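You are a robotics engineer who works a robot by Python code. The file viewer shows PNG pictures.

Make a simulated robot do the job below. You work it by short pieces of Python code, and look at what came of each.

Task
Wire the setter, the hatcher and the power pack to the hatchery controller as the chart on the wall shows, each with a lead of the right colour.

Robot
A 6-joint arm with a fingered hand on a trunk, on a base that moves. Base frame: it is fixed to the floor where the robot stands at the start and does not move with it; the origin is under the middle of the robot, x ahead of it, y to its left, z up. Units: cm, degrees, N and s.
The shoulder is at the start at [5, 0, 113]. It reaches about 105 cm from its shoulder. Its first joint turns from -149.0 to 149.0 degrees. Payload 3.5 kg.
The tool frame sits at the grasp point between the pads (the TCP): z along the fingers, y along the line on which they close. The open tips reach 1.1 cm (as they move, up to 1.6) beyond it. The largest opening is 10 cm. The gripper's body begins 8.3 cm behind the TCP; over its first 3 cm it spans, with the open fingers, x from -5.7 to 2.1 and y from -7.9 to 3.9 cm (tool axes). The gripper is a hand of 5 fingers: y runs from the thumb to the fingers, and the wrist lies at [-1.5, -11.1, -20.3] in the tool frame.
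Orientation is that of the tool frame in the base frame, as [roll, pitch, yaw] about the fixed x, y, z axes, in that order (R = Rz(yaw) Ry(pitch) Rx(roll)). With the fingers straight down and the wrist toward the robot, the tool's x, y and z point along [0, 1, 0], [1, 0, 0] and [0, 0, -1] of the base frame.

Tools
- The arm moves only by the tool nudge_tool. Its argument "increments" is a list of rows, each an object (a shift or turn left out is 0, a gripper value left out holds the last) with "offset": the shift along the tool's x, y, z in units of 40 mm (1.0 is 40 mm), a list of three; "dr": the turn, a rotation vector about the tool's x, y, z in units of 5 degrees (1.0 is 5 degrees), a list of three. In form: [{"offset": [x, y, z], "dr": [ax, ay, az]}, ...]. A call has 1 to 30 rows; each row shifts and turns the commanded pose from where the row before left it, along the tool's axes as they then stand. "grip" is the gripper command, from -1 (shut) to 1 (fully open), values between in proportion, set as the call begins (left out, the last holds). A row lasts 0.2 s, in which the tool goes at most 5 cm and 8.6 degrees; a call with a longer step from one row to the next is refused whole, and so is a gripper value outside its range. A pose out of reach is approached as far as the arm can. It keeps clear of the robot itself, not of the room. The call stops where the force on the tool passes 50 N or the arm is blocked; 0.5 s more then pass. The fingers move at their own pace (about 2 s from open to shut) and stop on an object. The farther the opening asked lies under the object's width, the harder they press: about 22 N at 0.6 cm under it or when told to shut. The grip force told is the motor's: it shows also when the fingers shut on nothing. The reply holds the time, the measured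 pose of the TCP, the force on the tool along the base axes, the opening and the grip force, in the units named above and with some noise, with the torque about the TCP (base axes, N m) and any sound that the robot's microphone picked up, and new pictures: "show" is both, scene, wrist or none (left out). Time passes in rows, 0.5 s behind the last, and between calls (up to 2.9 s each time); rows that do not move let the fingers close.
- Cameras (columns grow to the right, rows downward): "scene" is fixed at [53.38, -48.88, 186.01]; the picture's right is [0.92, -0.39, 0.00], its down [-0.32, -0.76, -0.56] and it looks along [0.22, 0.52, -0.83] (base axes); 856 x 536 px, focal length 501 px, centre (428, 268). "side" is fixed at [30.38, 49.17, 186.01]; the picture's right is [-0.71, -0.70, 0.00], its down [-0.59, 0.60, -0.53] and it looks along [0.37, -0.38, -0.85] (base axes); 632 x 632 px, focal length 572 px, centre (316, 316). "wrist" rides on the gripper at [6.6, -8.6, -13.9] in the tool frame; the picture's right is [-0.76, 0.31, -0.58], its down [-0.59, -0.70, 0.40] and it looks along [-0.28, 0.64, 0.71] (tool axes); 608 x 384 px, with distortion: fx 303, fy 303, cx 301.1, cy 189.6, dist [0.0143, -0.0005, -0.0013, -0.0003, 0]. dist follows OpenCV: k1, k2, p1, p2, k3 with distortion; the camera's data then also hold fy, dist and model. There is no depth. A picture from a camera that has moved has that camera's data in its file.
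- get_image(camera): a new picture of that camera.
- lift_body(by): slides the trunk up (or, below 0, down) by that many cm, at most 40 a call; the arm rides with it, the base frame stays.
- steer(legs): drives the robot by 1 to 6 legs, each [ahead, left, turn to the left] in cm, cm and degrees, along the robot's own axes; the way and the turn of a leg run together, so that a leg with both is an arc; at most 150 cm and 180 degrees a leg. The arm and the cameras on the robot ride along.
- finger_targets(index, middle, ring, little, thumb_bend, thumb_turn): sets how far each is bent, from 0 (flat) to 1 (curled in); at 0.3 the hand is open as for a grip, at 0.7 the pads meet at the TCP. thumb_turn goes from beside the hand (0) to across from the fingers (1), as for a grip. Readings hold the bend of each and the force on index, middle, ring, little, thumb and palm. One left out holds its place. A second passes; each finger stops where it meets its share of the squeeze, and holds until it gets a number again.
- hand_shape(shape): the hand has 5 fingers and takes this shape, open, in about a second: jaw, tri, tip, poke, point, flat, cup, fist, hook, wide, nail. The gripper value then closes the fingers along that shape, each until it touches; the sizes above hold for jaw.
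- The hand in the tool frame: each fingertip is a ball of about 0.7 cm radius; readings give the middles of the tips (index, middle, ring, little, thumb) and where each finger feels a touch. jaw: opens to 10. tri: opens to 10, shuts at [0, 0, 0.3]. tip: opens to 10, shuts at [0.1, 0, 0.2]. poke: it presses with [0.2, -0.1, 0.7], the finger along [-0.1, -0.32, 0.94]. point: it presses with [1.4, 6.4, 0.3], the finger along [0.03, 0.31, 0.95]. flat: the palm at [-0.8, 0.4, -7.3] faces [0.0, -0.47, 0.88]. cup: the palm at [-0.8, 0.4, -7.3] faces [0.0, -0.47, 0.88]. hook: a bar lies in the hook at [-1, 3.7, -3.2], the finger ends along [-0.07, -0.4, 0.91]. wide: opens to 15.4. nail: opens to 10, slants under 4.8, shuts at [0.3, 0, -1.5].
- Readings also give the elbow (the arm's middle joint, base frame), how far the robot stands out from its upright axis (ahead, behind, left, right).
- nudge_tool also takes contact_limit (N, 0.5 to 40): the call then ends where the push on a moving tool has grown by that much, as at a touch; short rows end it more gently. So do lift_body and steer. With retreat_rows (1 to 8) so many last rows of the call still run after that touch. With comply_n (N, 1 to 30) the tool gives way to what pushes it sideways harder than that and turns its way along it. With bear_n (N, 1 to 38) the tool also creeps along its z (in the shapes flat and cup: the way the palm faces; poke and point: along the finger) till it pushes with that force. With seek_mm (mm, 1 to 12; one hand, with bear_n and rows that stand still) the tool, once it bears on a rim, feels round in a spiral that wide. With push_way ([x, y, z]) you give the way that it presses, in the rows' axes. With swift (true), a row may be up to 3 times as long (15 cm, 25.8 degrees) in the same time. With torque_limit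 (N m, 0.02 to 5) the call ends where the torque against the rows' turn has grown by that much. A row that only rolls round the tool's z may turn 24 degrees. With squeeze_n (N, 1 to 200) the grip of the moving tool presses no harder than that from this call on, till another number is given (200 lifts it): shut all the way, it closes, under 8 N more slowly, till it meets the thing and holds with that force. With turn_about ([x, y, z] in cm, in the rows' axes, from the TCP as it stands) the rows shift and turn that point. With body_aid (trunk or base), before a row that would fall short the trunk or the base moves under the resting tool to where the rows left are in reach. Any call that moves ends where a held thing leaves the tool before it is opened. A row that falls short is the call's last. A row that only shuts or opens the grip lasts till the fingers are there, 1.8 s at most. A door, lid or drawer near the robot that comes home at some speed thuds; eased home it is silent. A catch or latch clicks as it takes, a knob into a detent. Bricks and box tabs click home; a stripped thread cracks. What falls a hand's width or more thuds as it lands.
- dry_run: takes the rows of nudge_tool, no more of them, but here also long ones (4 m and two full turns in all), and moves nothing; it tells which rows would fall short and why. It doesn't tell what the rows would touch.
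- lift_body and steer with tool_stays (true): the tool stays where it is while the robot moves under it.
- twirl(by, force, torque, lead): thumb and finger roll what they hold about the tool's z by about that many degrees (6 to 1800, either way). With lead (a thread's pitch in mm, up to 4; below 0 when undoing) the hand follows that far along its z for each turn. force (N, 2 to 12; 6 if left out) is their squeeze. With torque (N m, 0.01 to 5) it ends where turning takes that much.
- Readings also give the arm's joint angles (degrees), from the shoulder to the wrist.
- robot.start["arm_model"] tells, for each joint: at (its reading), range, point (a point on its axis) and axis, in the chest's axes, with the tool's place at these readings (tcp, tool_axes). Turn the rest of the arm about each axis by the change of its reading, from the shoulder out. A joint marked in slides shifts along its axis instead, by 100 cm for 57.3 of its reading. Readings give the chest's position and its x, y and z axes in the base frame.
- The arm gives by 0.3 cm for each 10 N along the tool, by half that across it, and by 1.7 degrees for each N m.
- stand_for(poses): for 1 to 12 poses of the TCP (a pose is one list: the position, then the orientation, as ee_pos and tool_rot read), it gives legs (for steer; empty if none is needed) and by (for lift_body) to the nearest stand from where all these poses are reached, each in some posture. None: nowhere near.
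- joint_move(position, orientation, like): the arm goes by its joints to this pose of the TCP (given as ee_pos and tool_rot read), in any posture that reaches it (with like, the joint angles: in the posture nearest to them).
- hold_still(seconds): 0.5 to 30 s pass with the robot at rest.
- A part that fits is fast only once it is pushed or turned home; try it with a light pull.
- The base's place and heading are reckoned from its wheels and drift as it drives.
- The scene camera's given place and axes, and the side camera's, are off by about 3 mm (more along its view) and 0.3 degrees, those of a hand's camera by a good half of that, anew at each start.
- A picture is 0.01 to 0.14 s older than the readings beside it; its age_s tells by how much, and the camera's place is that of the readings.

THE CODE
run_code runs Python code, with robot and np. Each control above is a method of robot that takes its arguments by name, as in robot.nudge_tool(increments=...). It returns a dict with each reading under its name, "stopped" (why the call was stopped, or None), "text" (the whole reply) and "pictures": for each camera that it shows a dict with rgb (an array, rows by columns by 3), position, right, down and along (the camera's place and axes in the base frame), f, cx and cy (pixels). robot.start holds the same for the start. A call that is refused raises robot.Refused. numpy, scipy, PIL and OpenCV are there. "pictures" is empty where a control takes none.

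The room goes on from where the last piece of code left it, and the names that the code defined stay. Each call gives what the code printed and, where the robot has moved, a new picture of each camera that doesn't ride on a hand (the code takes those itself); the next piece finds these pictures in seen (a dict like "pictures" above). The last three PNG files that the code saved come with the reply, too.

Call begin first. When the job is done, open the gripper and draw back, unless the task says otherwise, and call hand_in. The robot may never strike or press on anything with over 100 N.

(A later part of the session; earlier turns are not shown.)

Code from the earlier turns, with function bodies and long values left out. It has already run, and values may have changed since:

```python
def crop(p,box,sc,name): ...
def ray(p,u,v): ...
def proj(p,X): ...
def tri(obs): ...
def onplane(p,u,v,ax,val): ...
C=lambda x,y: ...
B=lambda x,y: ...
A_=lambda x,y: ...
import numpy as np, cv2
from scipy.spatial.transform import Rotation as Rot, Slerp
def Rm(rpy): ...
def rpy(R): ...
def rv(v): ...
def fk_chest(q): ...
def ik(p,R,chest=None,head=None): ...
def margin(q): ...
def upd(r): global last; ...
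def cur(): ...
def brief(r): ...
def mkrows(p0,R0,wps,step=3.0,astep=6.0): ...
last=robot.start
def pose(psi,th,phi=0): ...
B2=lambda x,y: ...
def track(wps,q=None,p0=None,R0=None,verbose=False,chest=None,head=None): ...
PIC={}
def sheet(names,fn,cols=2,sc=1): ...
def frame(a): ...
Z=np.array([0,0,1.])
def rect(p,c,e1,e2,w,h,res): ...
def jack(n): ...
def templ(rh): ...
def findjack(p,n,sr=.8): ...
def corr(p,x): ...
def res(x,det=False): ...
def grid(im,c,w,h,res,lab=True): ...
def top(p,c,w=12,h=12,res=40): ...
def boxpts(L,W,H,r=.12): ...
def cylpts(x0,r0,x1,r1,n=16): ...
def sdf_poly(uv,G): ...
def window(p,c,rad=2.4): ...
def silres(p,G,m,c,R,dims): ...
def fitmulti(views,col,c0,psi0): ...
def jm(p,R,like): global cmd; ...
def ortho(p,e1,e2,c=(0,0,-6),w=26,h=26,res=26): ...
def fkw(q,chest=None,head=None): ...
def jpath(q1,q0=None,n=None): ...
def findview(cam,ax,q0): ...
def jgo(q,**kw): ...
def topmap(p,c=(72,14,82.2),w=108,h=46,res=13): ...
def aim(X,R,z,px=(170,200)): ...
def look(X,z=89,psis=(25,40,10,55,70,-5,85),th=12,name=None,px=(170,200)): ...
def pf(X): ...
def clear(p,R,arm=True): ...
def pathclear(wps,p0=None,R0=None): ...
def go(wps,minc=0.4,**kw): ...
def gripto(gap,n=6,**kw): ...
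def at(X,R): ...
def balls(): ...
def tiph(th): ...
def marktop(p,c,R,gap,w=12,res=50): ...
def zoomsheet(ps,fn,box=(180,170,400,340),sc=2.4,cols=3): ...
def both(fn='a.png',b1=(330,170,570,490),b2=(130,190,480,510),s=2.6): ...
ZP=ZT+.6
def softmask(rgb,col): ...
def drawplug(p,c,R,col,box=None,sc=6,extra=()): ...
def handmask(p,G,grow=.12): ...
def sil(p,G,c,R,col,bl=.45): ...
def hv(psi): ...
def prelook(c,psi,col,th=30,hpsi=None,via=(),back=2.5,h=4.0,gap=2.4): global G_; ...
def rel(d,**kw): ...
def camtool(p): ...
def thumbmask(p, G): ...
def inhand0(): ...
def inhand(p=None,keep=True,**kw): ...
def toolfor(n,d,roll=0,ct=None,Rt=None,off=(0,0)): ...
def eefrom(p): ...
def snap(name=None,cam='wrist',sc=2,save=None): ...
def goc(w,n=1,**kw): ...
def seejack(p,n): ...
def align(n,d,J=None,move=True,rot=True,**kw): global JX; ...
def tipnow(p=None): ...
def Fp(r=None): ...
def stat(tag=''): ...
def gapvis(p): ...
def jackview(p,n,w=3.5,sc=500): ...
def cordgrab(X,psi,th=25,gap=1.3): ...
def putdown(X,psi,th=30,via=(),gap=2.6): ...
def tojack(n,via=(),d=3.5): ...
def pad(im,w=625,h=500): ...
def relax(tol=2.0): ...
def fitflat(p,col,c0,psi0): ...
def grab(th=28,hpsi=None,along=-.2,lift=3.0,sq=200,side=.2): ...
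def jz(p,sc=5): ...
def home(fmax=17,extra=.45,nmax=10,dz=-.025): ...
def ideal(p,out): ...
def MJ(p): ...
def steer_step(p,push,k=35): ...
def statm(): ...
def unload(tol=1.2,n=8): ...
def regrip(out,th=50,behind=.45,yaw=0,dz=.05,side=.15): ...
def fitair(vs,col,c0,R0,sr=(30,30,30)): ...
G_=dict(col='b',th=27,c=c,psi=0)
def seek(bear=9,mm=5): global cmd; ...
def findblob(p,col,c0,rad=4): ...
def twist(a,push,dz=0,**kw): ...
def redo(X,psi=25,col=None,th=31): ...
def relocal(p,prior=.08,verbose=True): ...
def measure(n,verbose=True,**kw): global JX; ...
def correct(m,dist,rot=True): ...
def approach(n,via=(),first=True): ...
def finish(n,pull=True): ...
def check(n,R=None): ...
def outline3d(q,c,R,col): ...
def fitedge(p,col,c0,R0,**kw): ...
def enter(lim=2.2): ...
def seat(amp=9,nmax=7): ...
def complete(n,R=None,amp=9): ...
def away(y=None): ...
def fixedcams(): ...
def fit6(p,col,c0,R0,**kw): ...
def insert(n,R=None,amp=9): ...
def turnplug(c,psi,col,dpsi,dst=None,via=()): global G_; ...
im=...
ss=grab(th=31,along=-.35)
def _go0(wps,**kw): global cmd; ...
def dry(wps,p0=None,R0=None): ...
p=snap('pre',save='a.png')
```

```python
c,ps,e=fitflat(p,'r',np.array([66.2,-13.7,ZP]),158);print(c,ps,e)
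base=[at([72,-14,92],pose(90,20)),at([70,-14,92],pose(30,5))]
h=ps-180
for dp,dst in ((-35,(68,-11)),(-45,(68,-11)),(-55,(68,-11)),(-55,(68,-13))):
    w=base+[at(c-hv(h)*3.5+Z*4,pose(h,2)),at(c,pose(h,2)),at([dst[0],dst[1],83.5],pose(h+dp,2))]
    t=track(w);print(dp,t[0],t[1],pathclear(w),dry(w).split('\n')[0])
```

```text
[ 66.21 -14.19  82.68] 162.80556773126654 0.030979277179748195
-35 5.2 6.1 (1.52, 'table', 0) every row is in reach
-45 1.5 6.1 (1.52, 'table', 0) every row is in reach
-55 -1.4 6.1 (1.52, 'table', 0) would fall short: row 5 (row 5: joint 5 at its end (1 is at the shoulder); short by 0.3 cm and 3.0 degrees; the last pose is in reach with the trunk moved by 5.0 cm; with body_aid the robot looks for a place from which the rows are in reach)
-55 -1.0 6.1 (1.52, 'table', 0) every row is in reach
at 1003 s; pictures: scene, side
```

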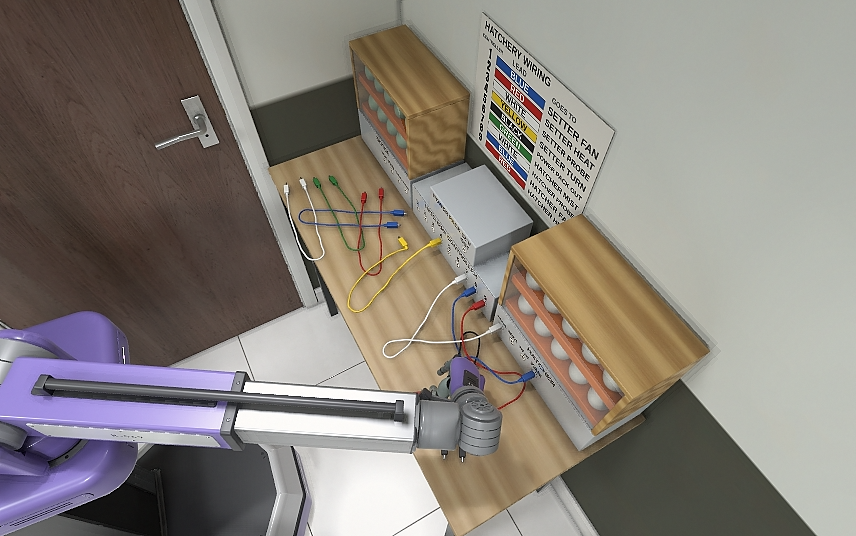

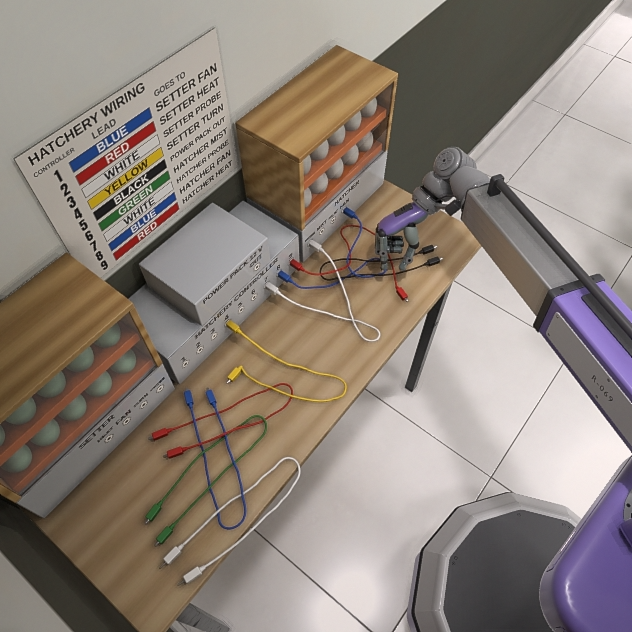

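```python
rel([0,0,3],step=1.5)
im,ss=turnplug(c,ps,'r',-44,dst=(68.3,-12.3),via=base)
upd(robot.hold_still(seconds=.5));p=snap('aft');both('b.png')
sheet([im,ss[2]['rgb'],p['rgb']],'a.png',cols=2,sc=1)
print(findblob(p,'r',np.array([68.3,-12.3])))
```

```text
[resync] 1.71 0.1 chest axes: [[1.0, 0.0, -0.0009], [0.0, 1.0, 0.0], [0.0009, 0.0, 1.0]]
Traceback (most recent call last):
  File "code98", line 1, in <module>
    rel([0,0,3],step=1.5)
    ~~~^^^^^^^^^^^^^^^^^^
  File "code27", line 15, in rel
    return go((p+np.array(d,float),R),**kw)
  File "code19", line 34, in go
    return _go0(wps,**kw)
  File "code87", line 12, in _go0
    if ep>1.5 or ea>4: raise RuntimeError('pose fell short')
                       ^^^^^^^^^^^^^^^^^^^^^^^^^^^^^^^^^^^^^
RuntimeError: pose fell short
at 1004 s; pictures: scene, side
```

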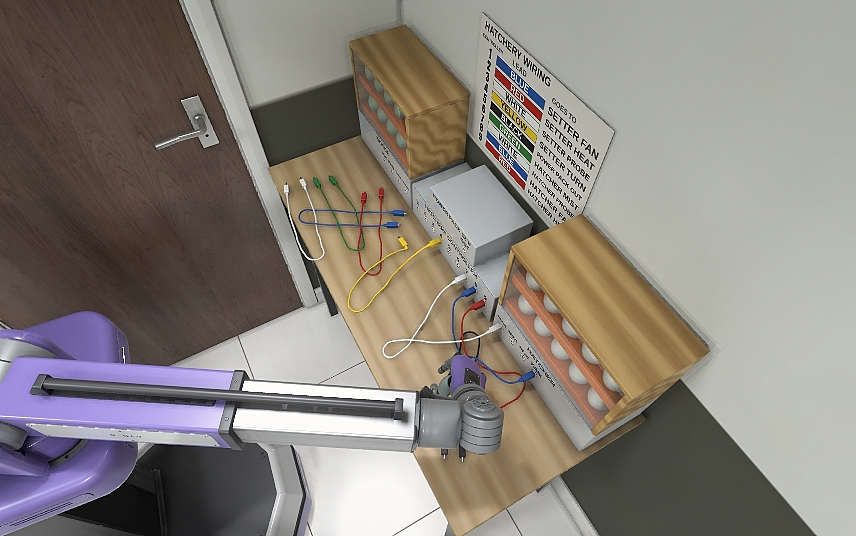

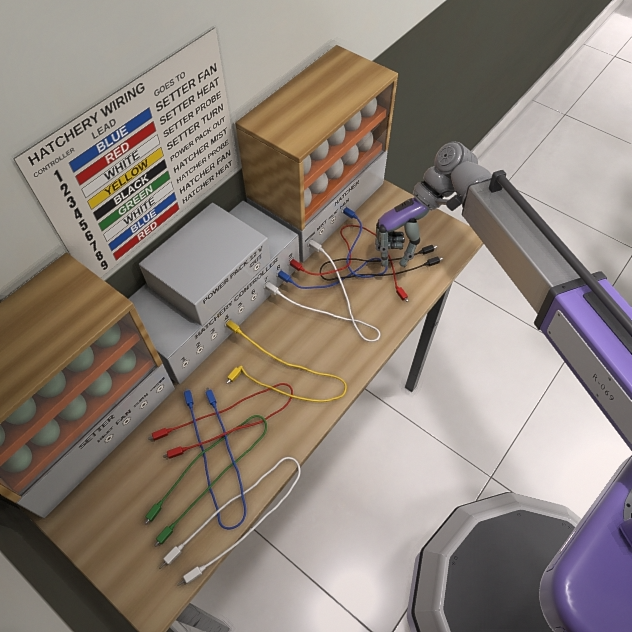

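```python
go([at([71,-14.5,90],pose(110,25))],quiet=True)
im,ss=turnplug(c,ps,'r',-44,dst=(68.3,-12.3),via=base)
upd(robot.hold_still(seconds=.5));p=snap('aft');both('b.png')
sheet([im,ss[2]['rgb'],p['rgb']],'a.png',cols=2,sc=1)
print(findblob(p,'r',np.array([68.3,-12.3])))
```

```text
plug [ 66.33 -13.76  82.68] 162.56505325456826 0.04381696223012641
down [82.78 82.93] [0.0, 0.0, 0.0, 0.1, 3.4, 0.0] [0.42, 0.28, 3.96] [None, None, None, None, [0.42, -2.25, 1.25]]
t 1021.9 pos [66.29, -13.61, 83.18] rot [179.9, -2.1, -17.8] F [-0.7, -0.5, 1.5] gap 0.62 gf 21.6 ff [21.0, 0.0, 0.1, 0.0, 22.8, 0.0] q [2.2, 81.3, 0.0, 8.7, -35.9, -90.6, 108.8]   
lifted 0.54 22.2 [0.12, 0.99, 0.18] [0.04, -1.02, 0.19]
  [stop] stopped in row 9: the force on the tool changed by as much as was aske [-0.1, 0.6, 1.4]
down [83.05 82.83] True
Traceback (most recent call last):
  File "code27", line 15, in rel
    return go((p+np.array(d,float),R),**kw)
  File "code19", line 34, in go
    return _go0(wps,**kw)
  File "code87", line 7, in _go0
    r=_g2(wps,**kw)
  File "code43", line 16, in _go0
    with contextlib.redirect_stdout(b): r=_g(wps,**kw)
                                          ~~^^^^^^^^^^
RuntimeError: path bad margin -0.4 jump 1.6 q [   4.06   85.76    0.     13.98  -22.4  -115.37  144.03]
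at 1031 s; pictures: scene, side
```

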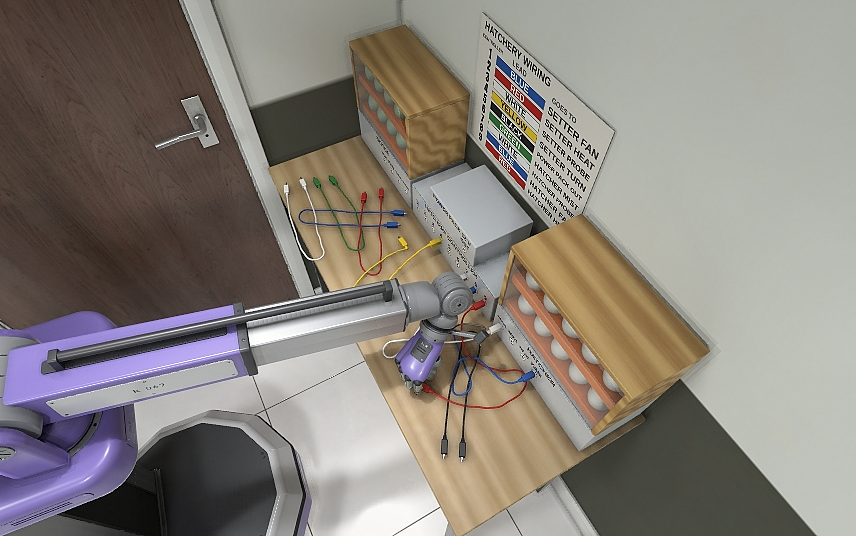

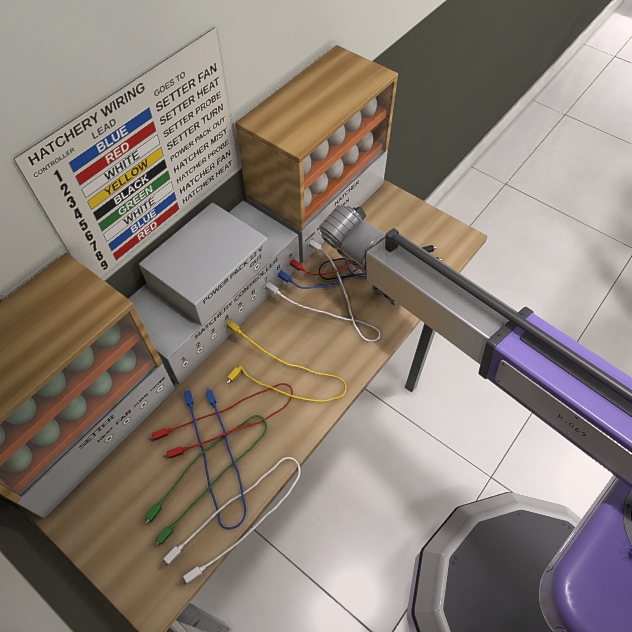

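```python
go([at([68.3,-12.3,85],pose(-61.5,7)),at([68.3,-12.3,88],pose(-45,12)),at([68,-14,89],pose(20,15))],quiet=True,step=1)
upd(robot.hold_still(seconds=.5));p=snap('aft',save='a.png')
print(findblob(p,'r',np.array([68.3,-12.3])))
```

```text
[(array([ 68.04, -12.97,  82.68]), np.float64(127.68349491391699))]
at 1035 s; pictures: scene, side, a.png
```

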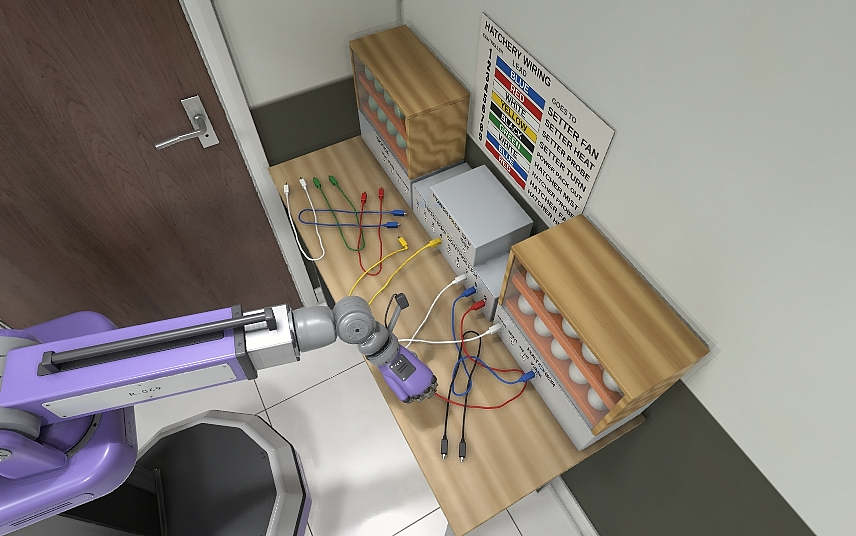

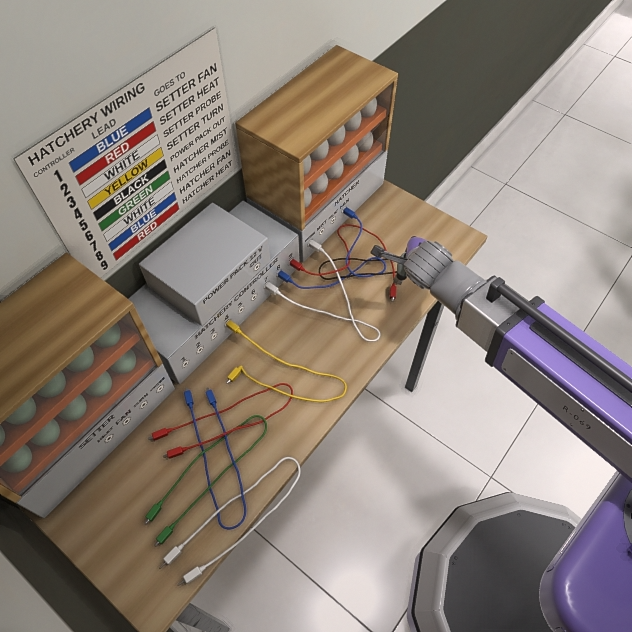

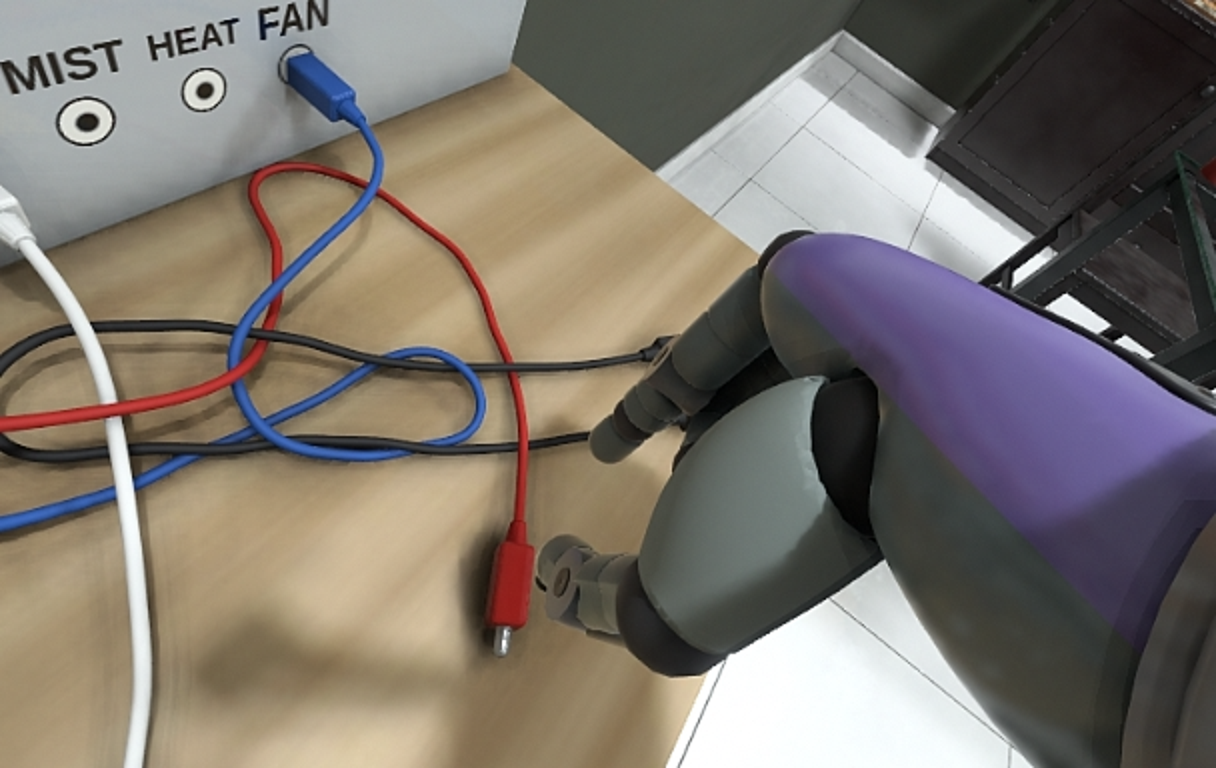

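```python
im=prelook([68.04,-12.9],127,'r',th=31,back=3,hpsi=123,via=[at([71,-15,91],pose(60,15)),at([71,-14,89],pose(105,27))])
ss=grab(th=31,along=-.35,hpsi=min(G_['psi'],127))
sheet([im]+[s['rgb'] for s in ss],'a.png',cols=2,sc=1)
```

```text
plug [ 67.8  -12.99  82.68] 128.4 err 0.013 gap 2.45 [-0.03, 1.92, 0.46] [-0.01, -2.01, 0.34]
down [82.86 83.02] [0.0, 0.0, 0.0, 0.0, 4.1, 0.1] [0.5, -1.38, 4.7] [None, None, None, None, [-0.5, -2.05, 1.26]]
t 1052.1 pos [67.87, -13.59, 83.09] rot [-179.8, -31.3, 127.2] F [-0.5, 0.1, 0.9] gap 1.57 gf 9.7 ff [7.7, 0.1, 0.0, 0.0, 8.5, 0.1] q [25.9, 79.0, 0.0, 12.1, 46.4, -88.1, -58.0]   
lifted 1.43 10.2 [0.14, 1.67, 0.27] [0.08, -0.7, 0.23]
Traceback (most recent call last):
  File "code101", line 3, in <module>
    sheet([im]+[s['rgb'] for s in ss],'a.png',cols=2,sc=1)
    ~~~~~^^^^^^^^^^^^^^^^^^^^^^^^^^^^^^^^^^^^^^^^^^^^^^^^^
  File "code7", line 11, in sheet
    a=np.vstack([np.hstack(ims[i:i+cols]) for i in range(0,len(ims),cols)])
                 ~~~~~~~~~^^^^^^^^^^^^^^^
ValueError: all the input array dimensions except for the concatenation axis must match exactly, but along dimension 0, the array at index 0 has size 500 and the array at index 1 has size 384
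at 1054 s; pictures: scene, side
```

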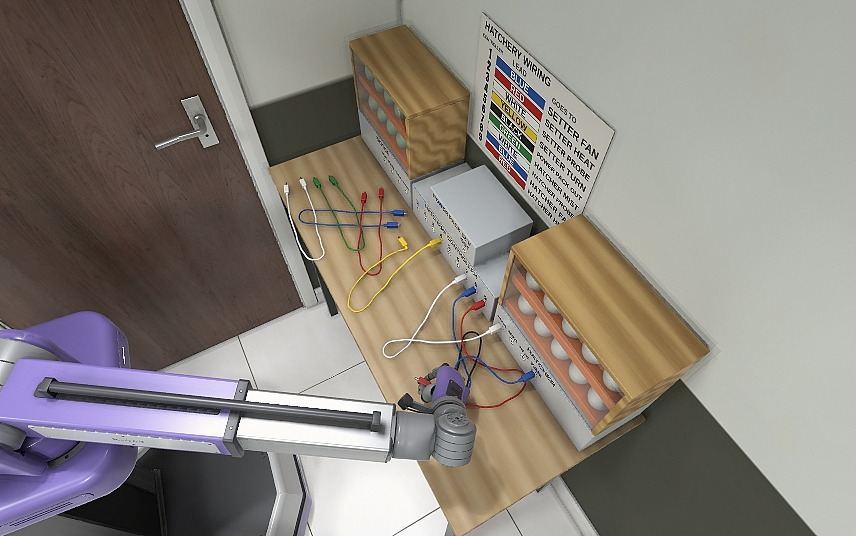

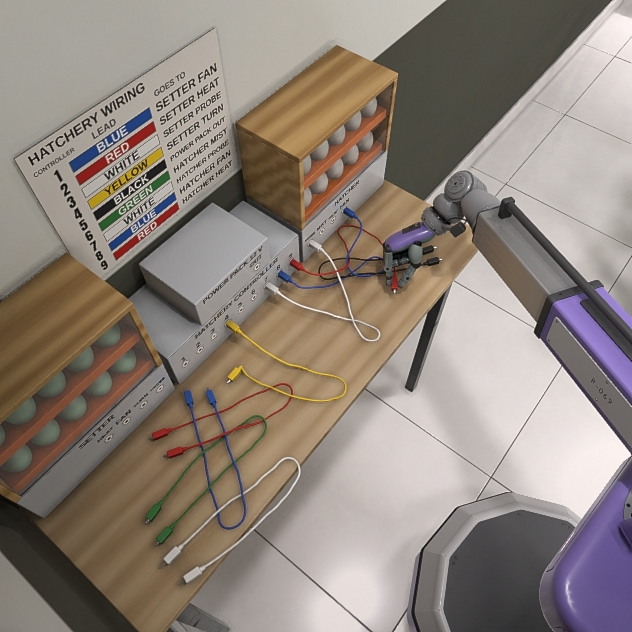

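```python
def sh_(ims,fn='a.png',cols=3,sc=.8):
    sheet([pad(i['rgb'] if isinstance(i,dict) else i) for i in ims],fn,cols=cols,sc=sc)
upd(robot.hold_still(seconds=.5));print(last['text']);s4=snap()
zoomsheet(ss+[s4],'a.png',box=(200,190,380,330),sc=3.5,cols=2)
```

```text
time_s: 1055.0
ee_pos: [67.88, -13.48, 86.12]
tool_rot: [-179.8, -31.3, 127.2]
contact_force: [-0.8, 0.0, 1.3]
mean force: [0.48, 0.15, 0.01]
moment: [-0.02, 0.0, 0.02]
finger_gap: 1.42
gripper_force: 9.5
shape: tip
bend: [0.63, 1.0, 1.0, 1.0, 0.71, 1.0]
finger forces: [7.5, 0.1, 0.0, 0.0, 7.4, 0.0]
fingertips: [[0.14, 1.67, 0.27], [-0.79, -1.52, -4.81], [-2.32, -1.97, -5.45], [-3.23, -1.71, -6.35], [0.08, -0.7, 0.23]]
touch: [[0.12, 1.1, 0.35], -, -, -, [0.07, -0.21, 0.25]]
joint angles: [25.9, 81.4, 0.0, 11.9, 46.4, -89.7, -56.3]
elbow: [57.19, -25.37, 104.14]
trunk travel left (down, up): [-62.5, 8.5]
robot x, y, heading: [0.01, -0.32, 0.3]
stands out: [75.5, 31.0, 31.0, 36.0]
chest position: [0.12, 0.05, 112.88]
chest axes: [[1.0, 0.0, -0.0009], [0.0, 1.0, 0.0], [0.0009, 0.0, 1.0]]
at 1055 s; pictures: scene, side, a.png
```

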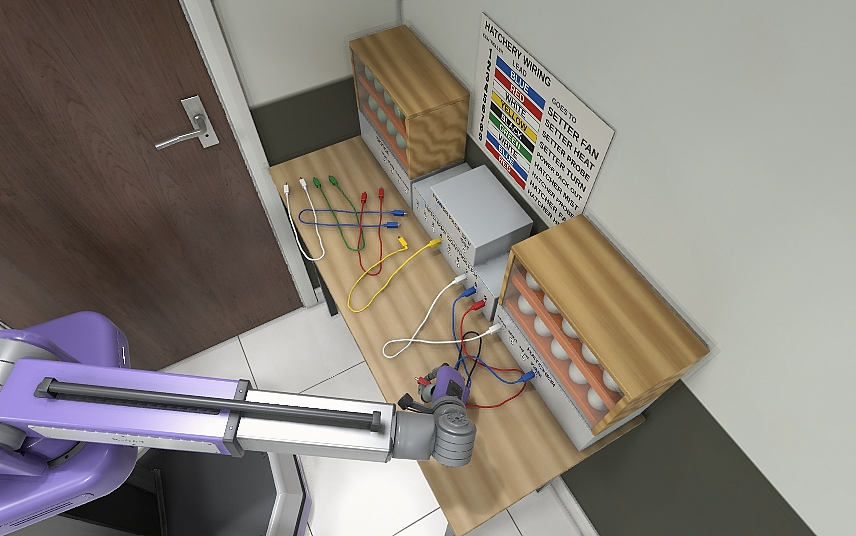

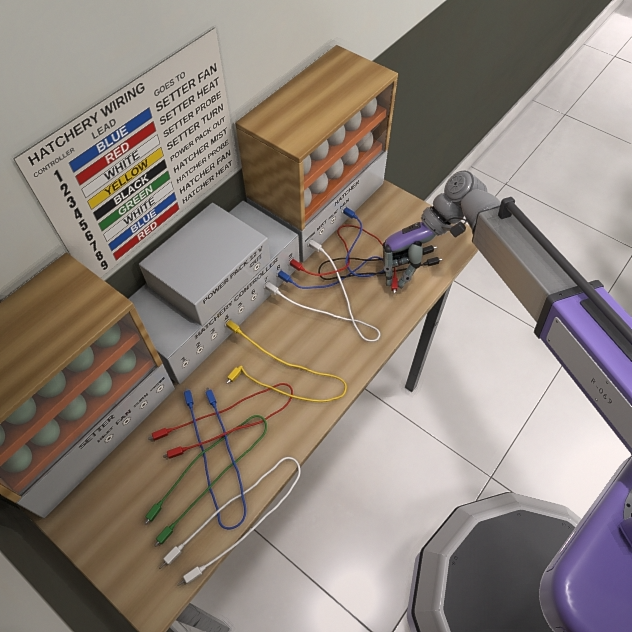

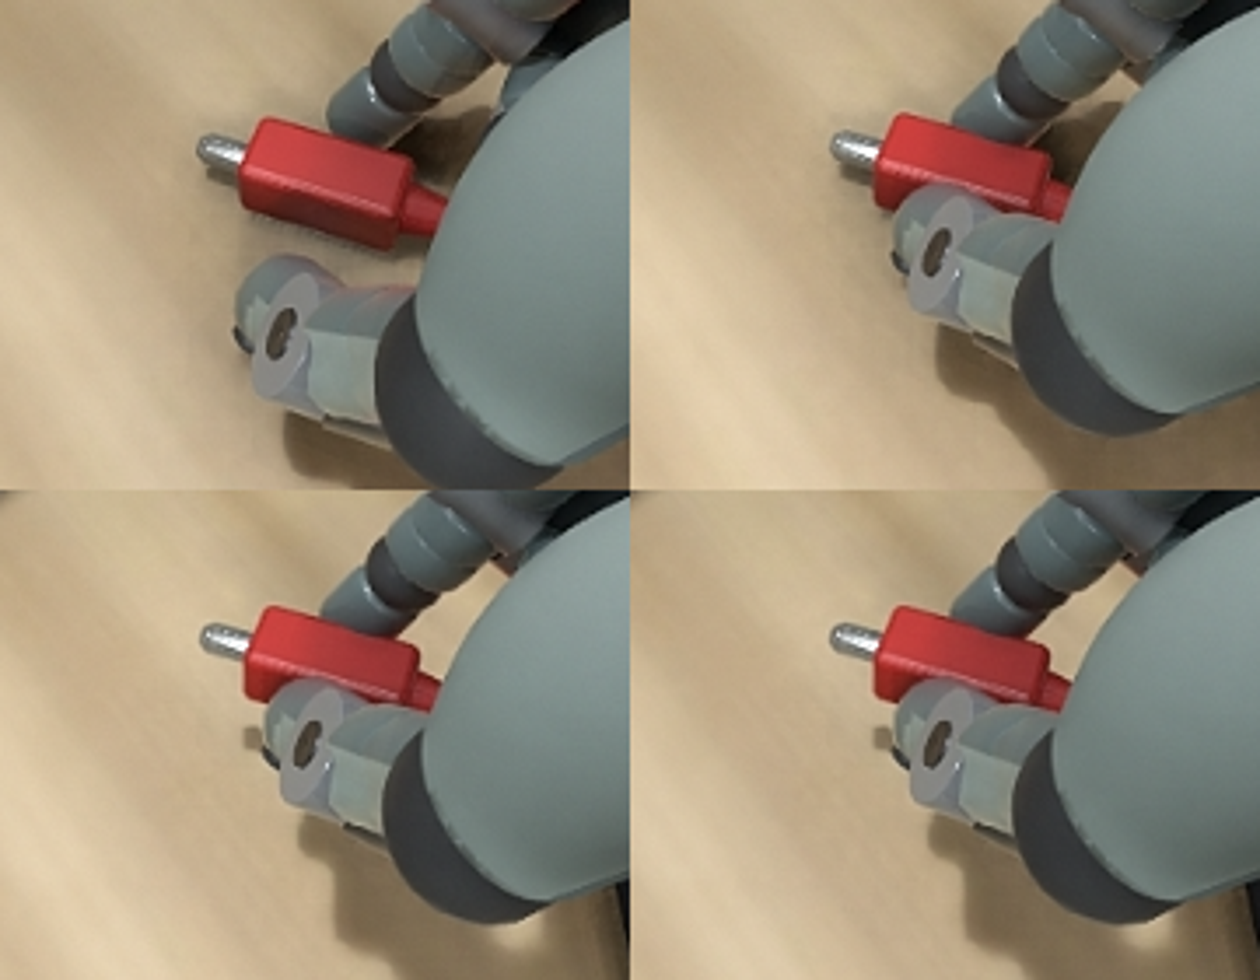

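```python
r=rel([0,0,-2.85],step=.4,contact_limit=2.2);print(balls())
gripto(2.2,n=5);upd(robot.hold_still(seconds=.5));p=snap()
c,ps,e=fitflat(p,'r',G_['c'],G_['psi']);print(c,ps,e);G_.update(c=c,psi=ps)
ss=grab(th=31,along=-.35,hpsi=min(G_['psi'],127),side=0.0)
zoomsheet([p]+ss,'a.png',box=(200,190,380,330),sc=3.5,cols=2)
```

```text
[[ 68.93 -12.14  83.02]
 [ 67.02 -13.55  82.98]]
[ 67.73 -13.12  82.68] 130.61174612045994 0.04194292080277477
down [83.03 83.08] [0.1, 0.0, 0.1, 0.0, 1.8, 0.0] [-0.16, -0.04, 1.14] [None, None, None, None, [-0.61, -1.98, 1.17]]
t 1066.6 pos [67.9, -13.42, 83.28] rot [-179.8, -31.3, 127.2] F [0.3, 0.0, 0.3] gap 0.85 gf 10.2 ff [9.9, 0.0, 0.0, 0.0, 10.4, 0.0] q [25.8, 79.1, 0.0, 12.2, 46.4, -88.1, -57.9]   
lifted 0.84 10.2 [0.04, 1.34, 0.26] [0.07, -0.91, 0.37]
at 1068 s; pictures: scene, side, a.png
```

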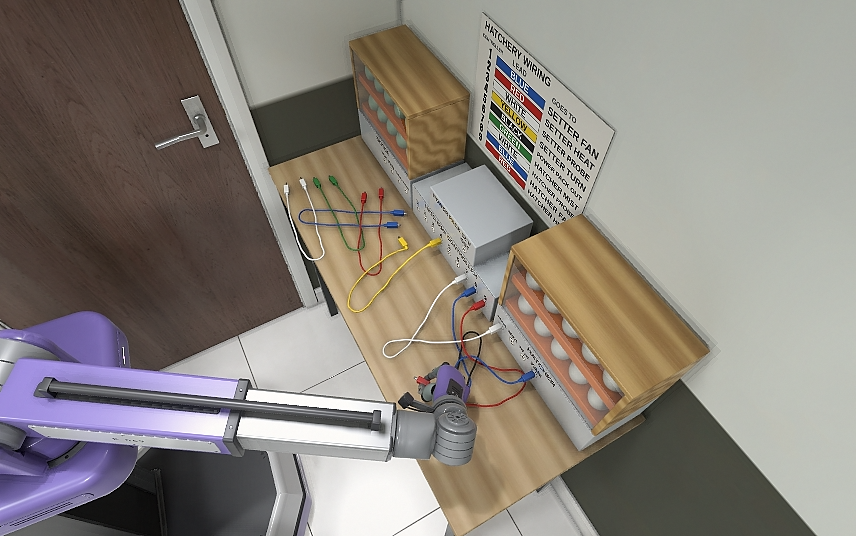

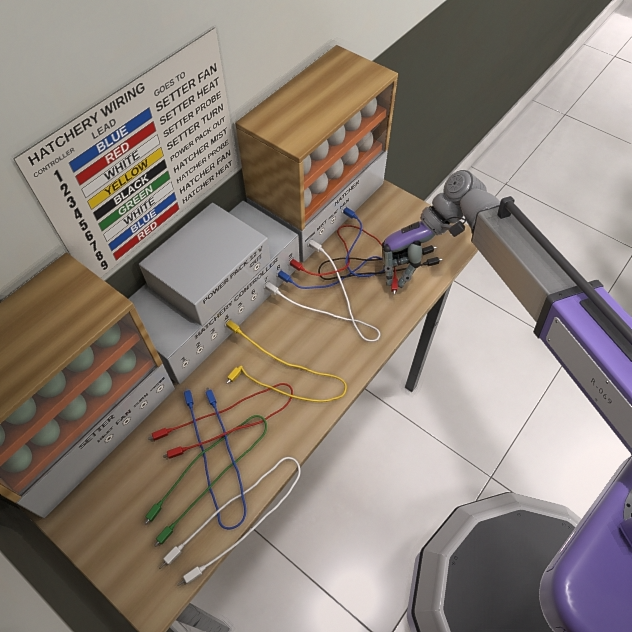

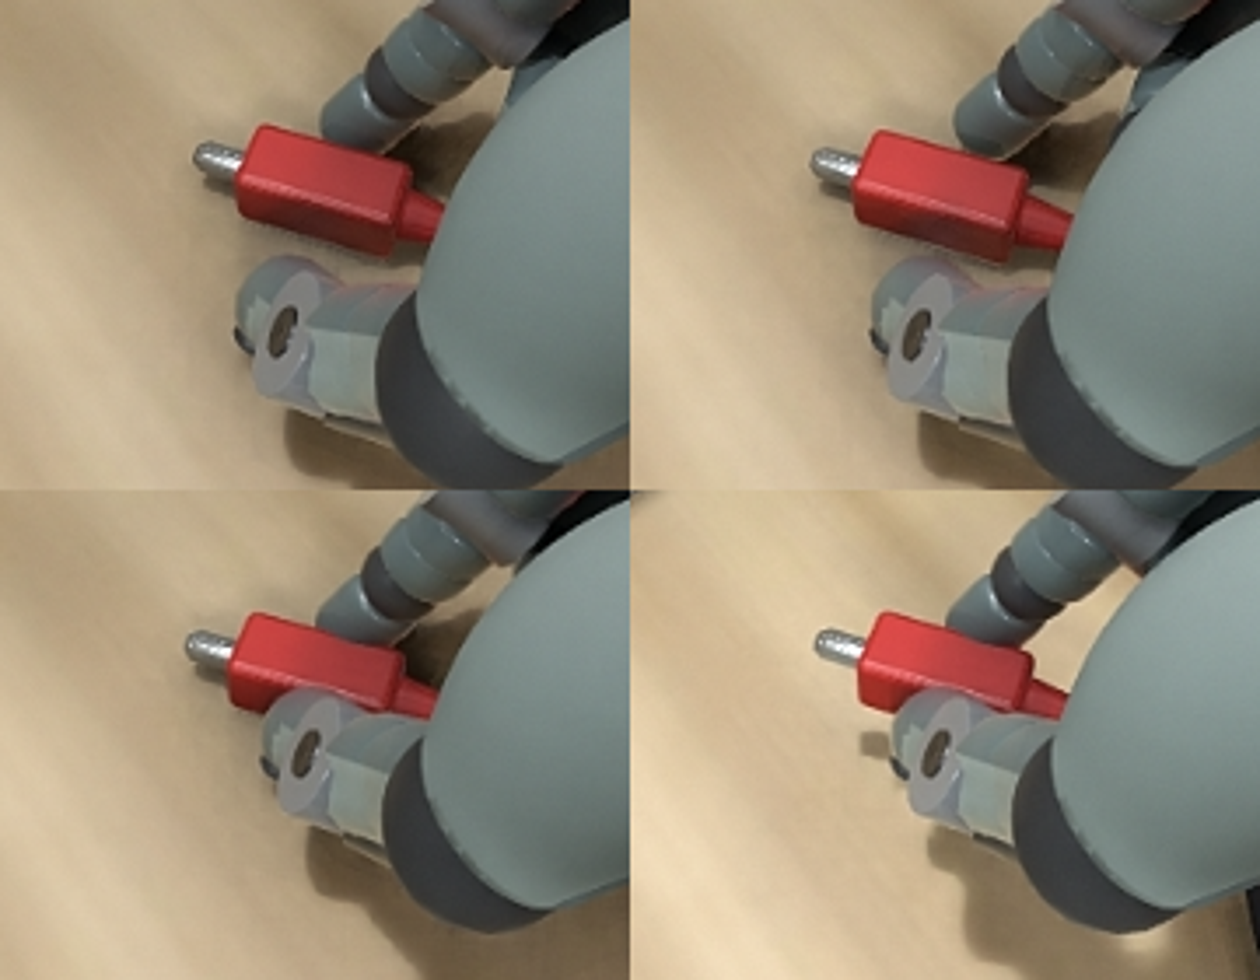

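```python
r=gripto(0,n=5,squeeze_n=25);brief(r);print(r['text'][-400:])
r=gripto(0.0,n=5,squeeze_n=200);brief(r)
```

```text
t 1069.5 pos [67.92, -13.41, 86.08] rot [-179.8, -31.3, 127.2] F [0.3, -0.2, 0.0] gap 0.84 gf 10.2 ff [9.8, 0.0, 0.0, 0.0, 9.8, 0.1] q [25.8, 81.5, 0.0, 11.9, 46.4, -89.7, -56.1]   
, -, -, [0.15, -0.27, 0.27]]
joint angles: [25.8, 81.5, 0.0, 11.9, 46.4, -89.7, -56.1]
elbow: [57.28, -25.43, 104.1]
joints allow a turn about the tool's z of: [150.0, 0.0]
trunk travel left (down, up): [-62.5, 8.5]
robot x, y, heading: [0.01, -0.32, 0.3]
stands out: [75.6, 31.0, 31.0, 35.9]
chest position: [0.12, 0.05, 112.88]
chest axes: [[1.0, 0.0, -0.0009], [0.0, 1.0, 0.0], [0.0009, 0.0, 1.0]]
t 1070.6 pos [67.92, -13.41, 86.08] rot [-179.8, -31.3, 127.2] F [0.3, 0.1, 0.6] gap 0.84 gf 10.3 ff [9.9, 0.0, 0.1, 0.0, 9.8, 0.0] q [25.8, 81.5, 0.0, 11.9, 46.4, -89.7, -56.1]
at 1071 s; pictures: scene, side
```

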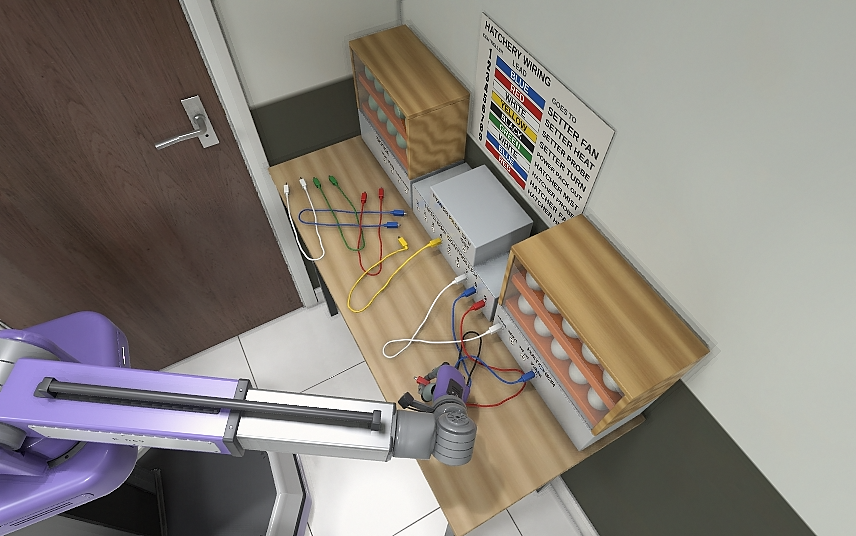

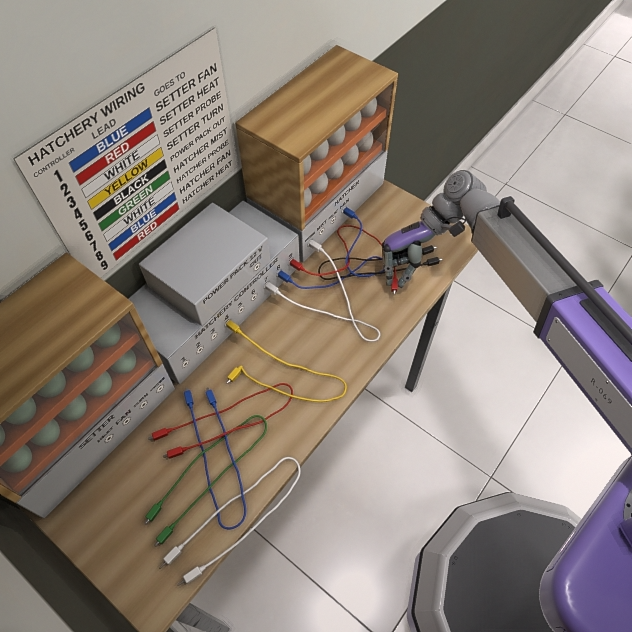

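```python
putdown([68.8,-11.2],100,31,gap=3.2)
upd(robot.hand_shape(shape='tip'));cmd=None
rel(-hv(100)*3,step=1.5,grip=2.4/5-1);upd(robot.hold_still(seconds=1.5));p=snap()
b=findblob(p,'r',np.array([68.8,-11.2]));print(b)
im=prelook(b[0][0],b[0][1],'r',th=31,back=3)
sh_([p,im],cols=2,sc=1)
```

```text
[stop] stopped in row 9: the force on the tool changed by as much as was aske [-0.2, -0.8, 0.8]
down [82.87 82.95] True
[(array([ 67.56, -11.45,  82.68]), np.float64(108.5269074377491))]
plug [ 67.41 -11.23  82.68] 117.6 err 0.0086 gap 2.26 [0.03, 1.92, 0.43] [-0.02, -1.96, 0.26]
at 1084 s; pictures: scene, side, a.png
```

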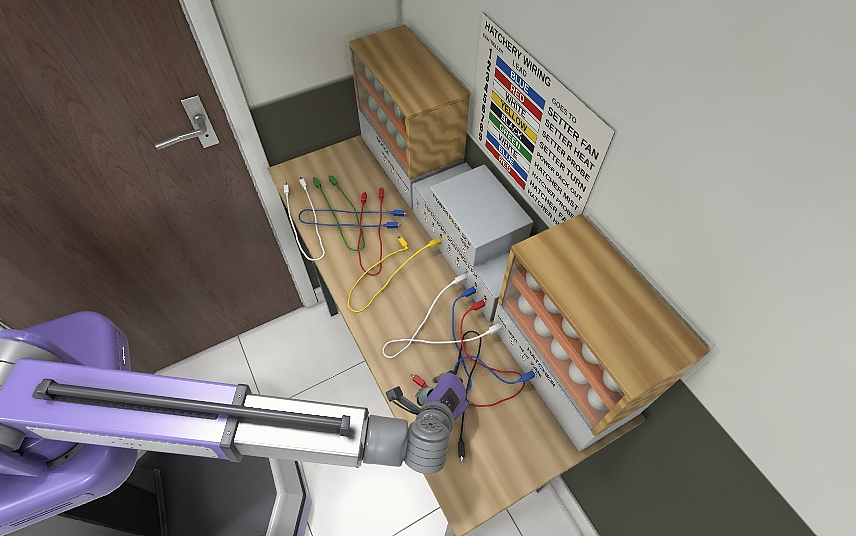

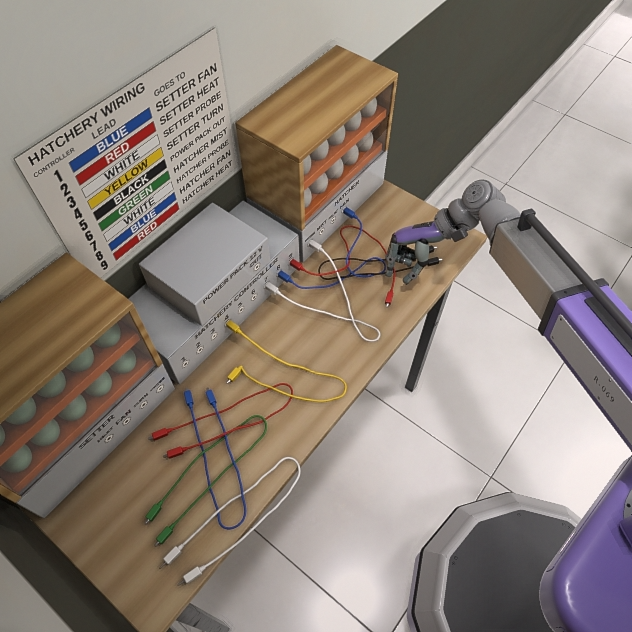

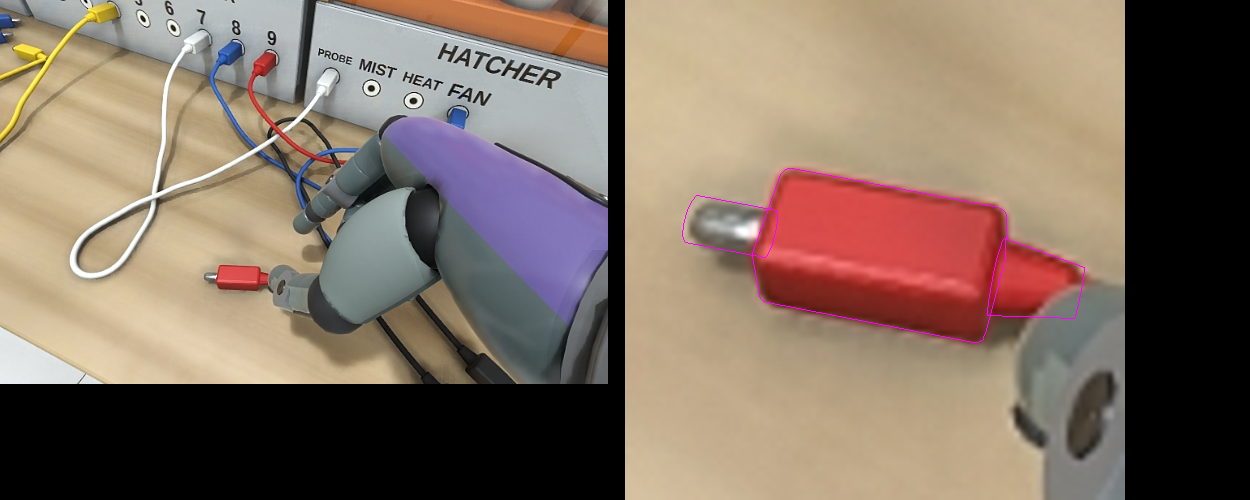

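```python
ss=grab(th=31,along=-.35)
zoomsheet(ss,'a.png',box=(200,190,380,330),sc=2.5,cols=3)
```

```text
down [82.84 82.89] [0.1, 0.0, 0.1, 0.1, 1.9, 0.0] [0.45, 0.23, 1.73] [None, None, None, None, [-0.44, -1.95, 1.08]]
t 1093.5 pos [67.46, -11.87, 83.26] rot [-179.8, -30.9, 117.2] F [-0.2, 0.2, 1.2] gap 0.78 gf 9.6 ff [9.6, 0.0, 0.1, 0.0, 10.5, 0.0] q [25.3, 78.5, 0.0, 9.9, 47.4, -79.9, -51.4]   
lifted 0.78 10.0 [0.08, 1.33, 0.31] [0.09, -0.95, 0.35]
at 1096 s; pictures: scene, side, a.png
```

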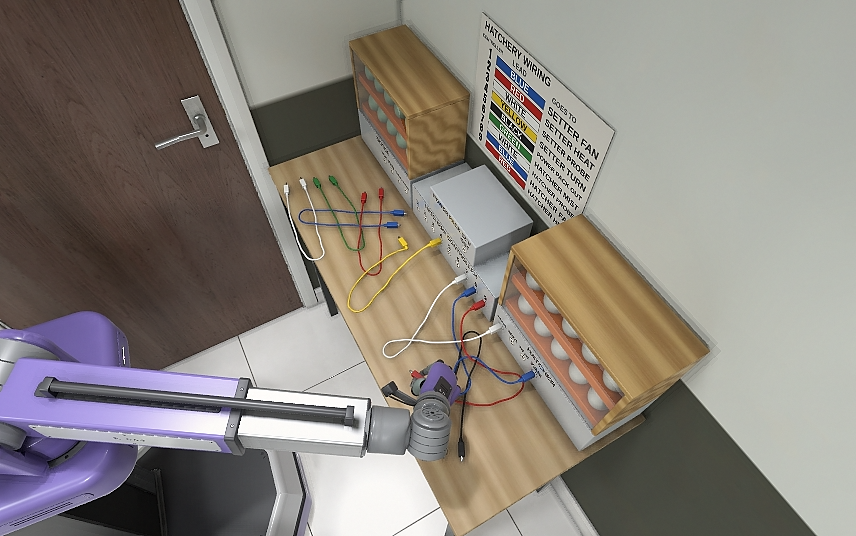

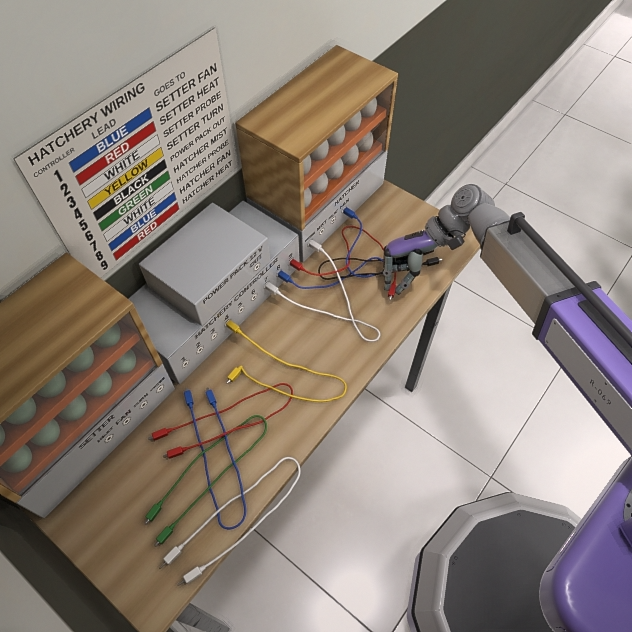

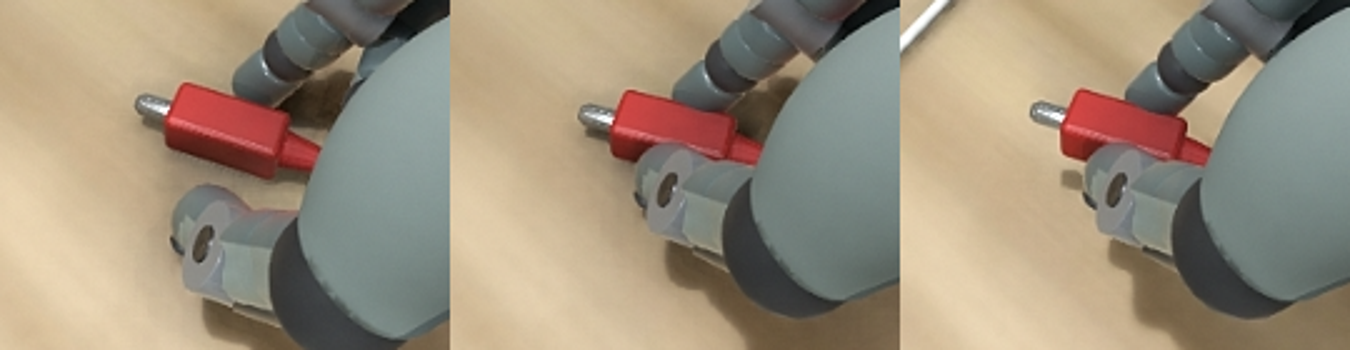

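```python
ims=approach('hHEAT',via=[at([70,-13,88.5],pose(100,31)),at([75,-14,89],pose(55,31)),at([80,-16,88],pose(15,31))])
sh_(ims+[PIC['al']],cols=3,sc=.7)
```

```text
in hand [0.23 0.02 0.73] yaw 4.5 err 0.0163
  go in 3.71 right 0.11 up 0.17 | yaw -0.1 pitch -0.1 | shift [ 0.02 -0.01  0.    0.    0.   -5.01] err -7.002 score 0.88 ybias -0.17
  go in 1.23 right -0.03 up 0.06 | yaw -0.2 pitch -0.1 | shift [ 0.01 -0.01  0.    0.    0.   -5.13] err -5.999 score 0.84 ybias -0.17
   rings ['hMIST', 'hHEAT'] shift in,right,up [ 0.06 -0.02  0.03] res 0.2
  go in 0.61 right 0.02 up -0.06 | yaw -0.2 pitch 0.0 | shift [-0.    0.    0.    0.    0.   -5.05] err -6.515 score 0.83 ybias -0.18
at 1108 s; pictures: scene, side, a.png
```

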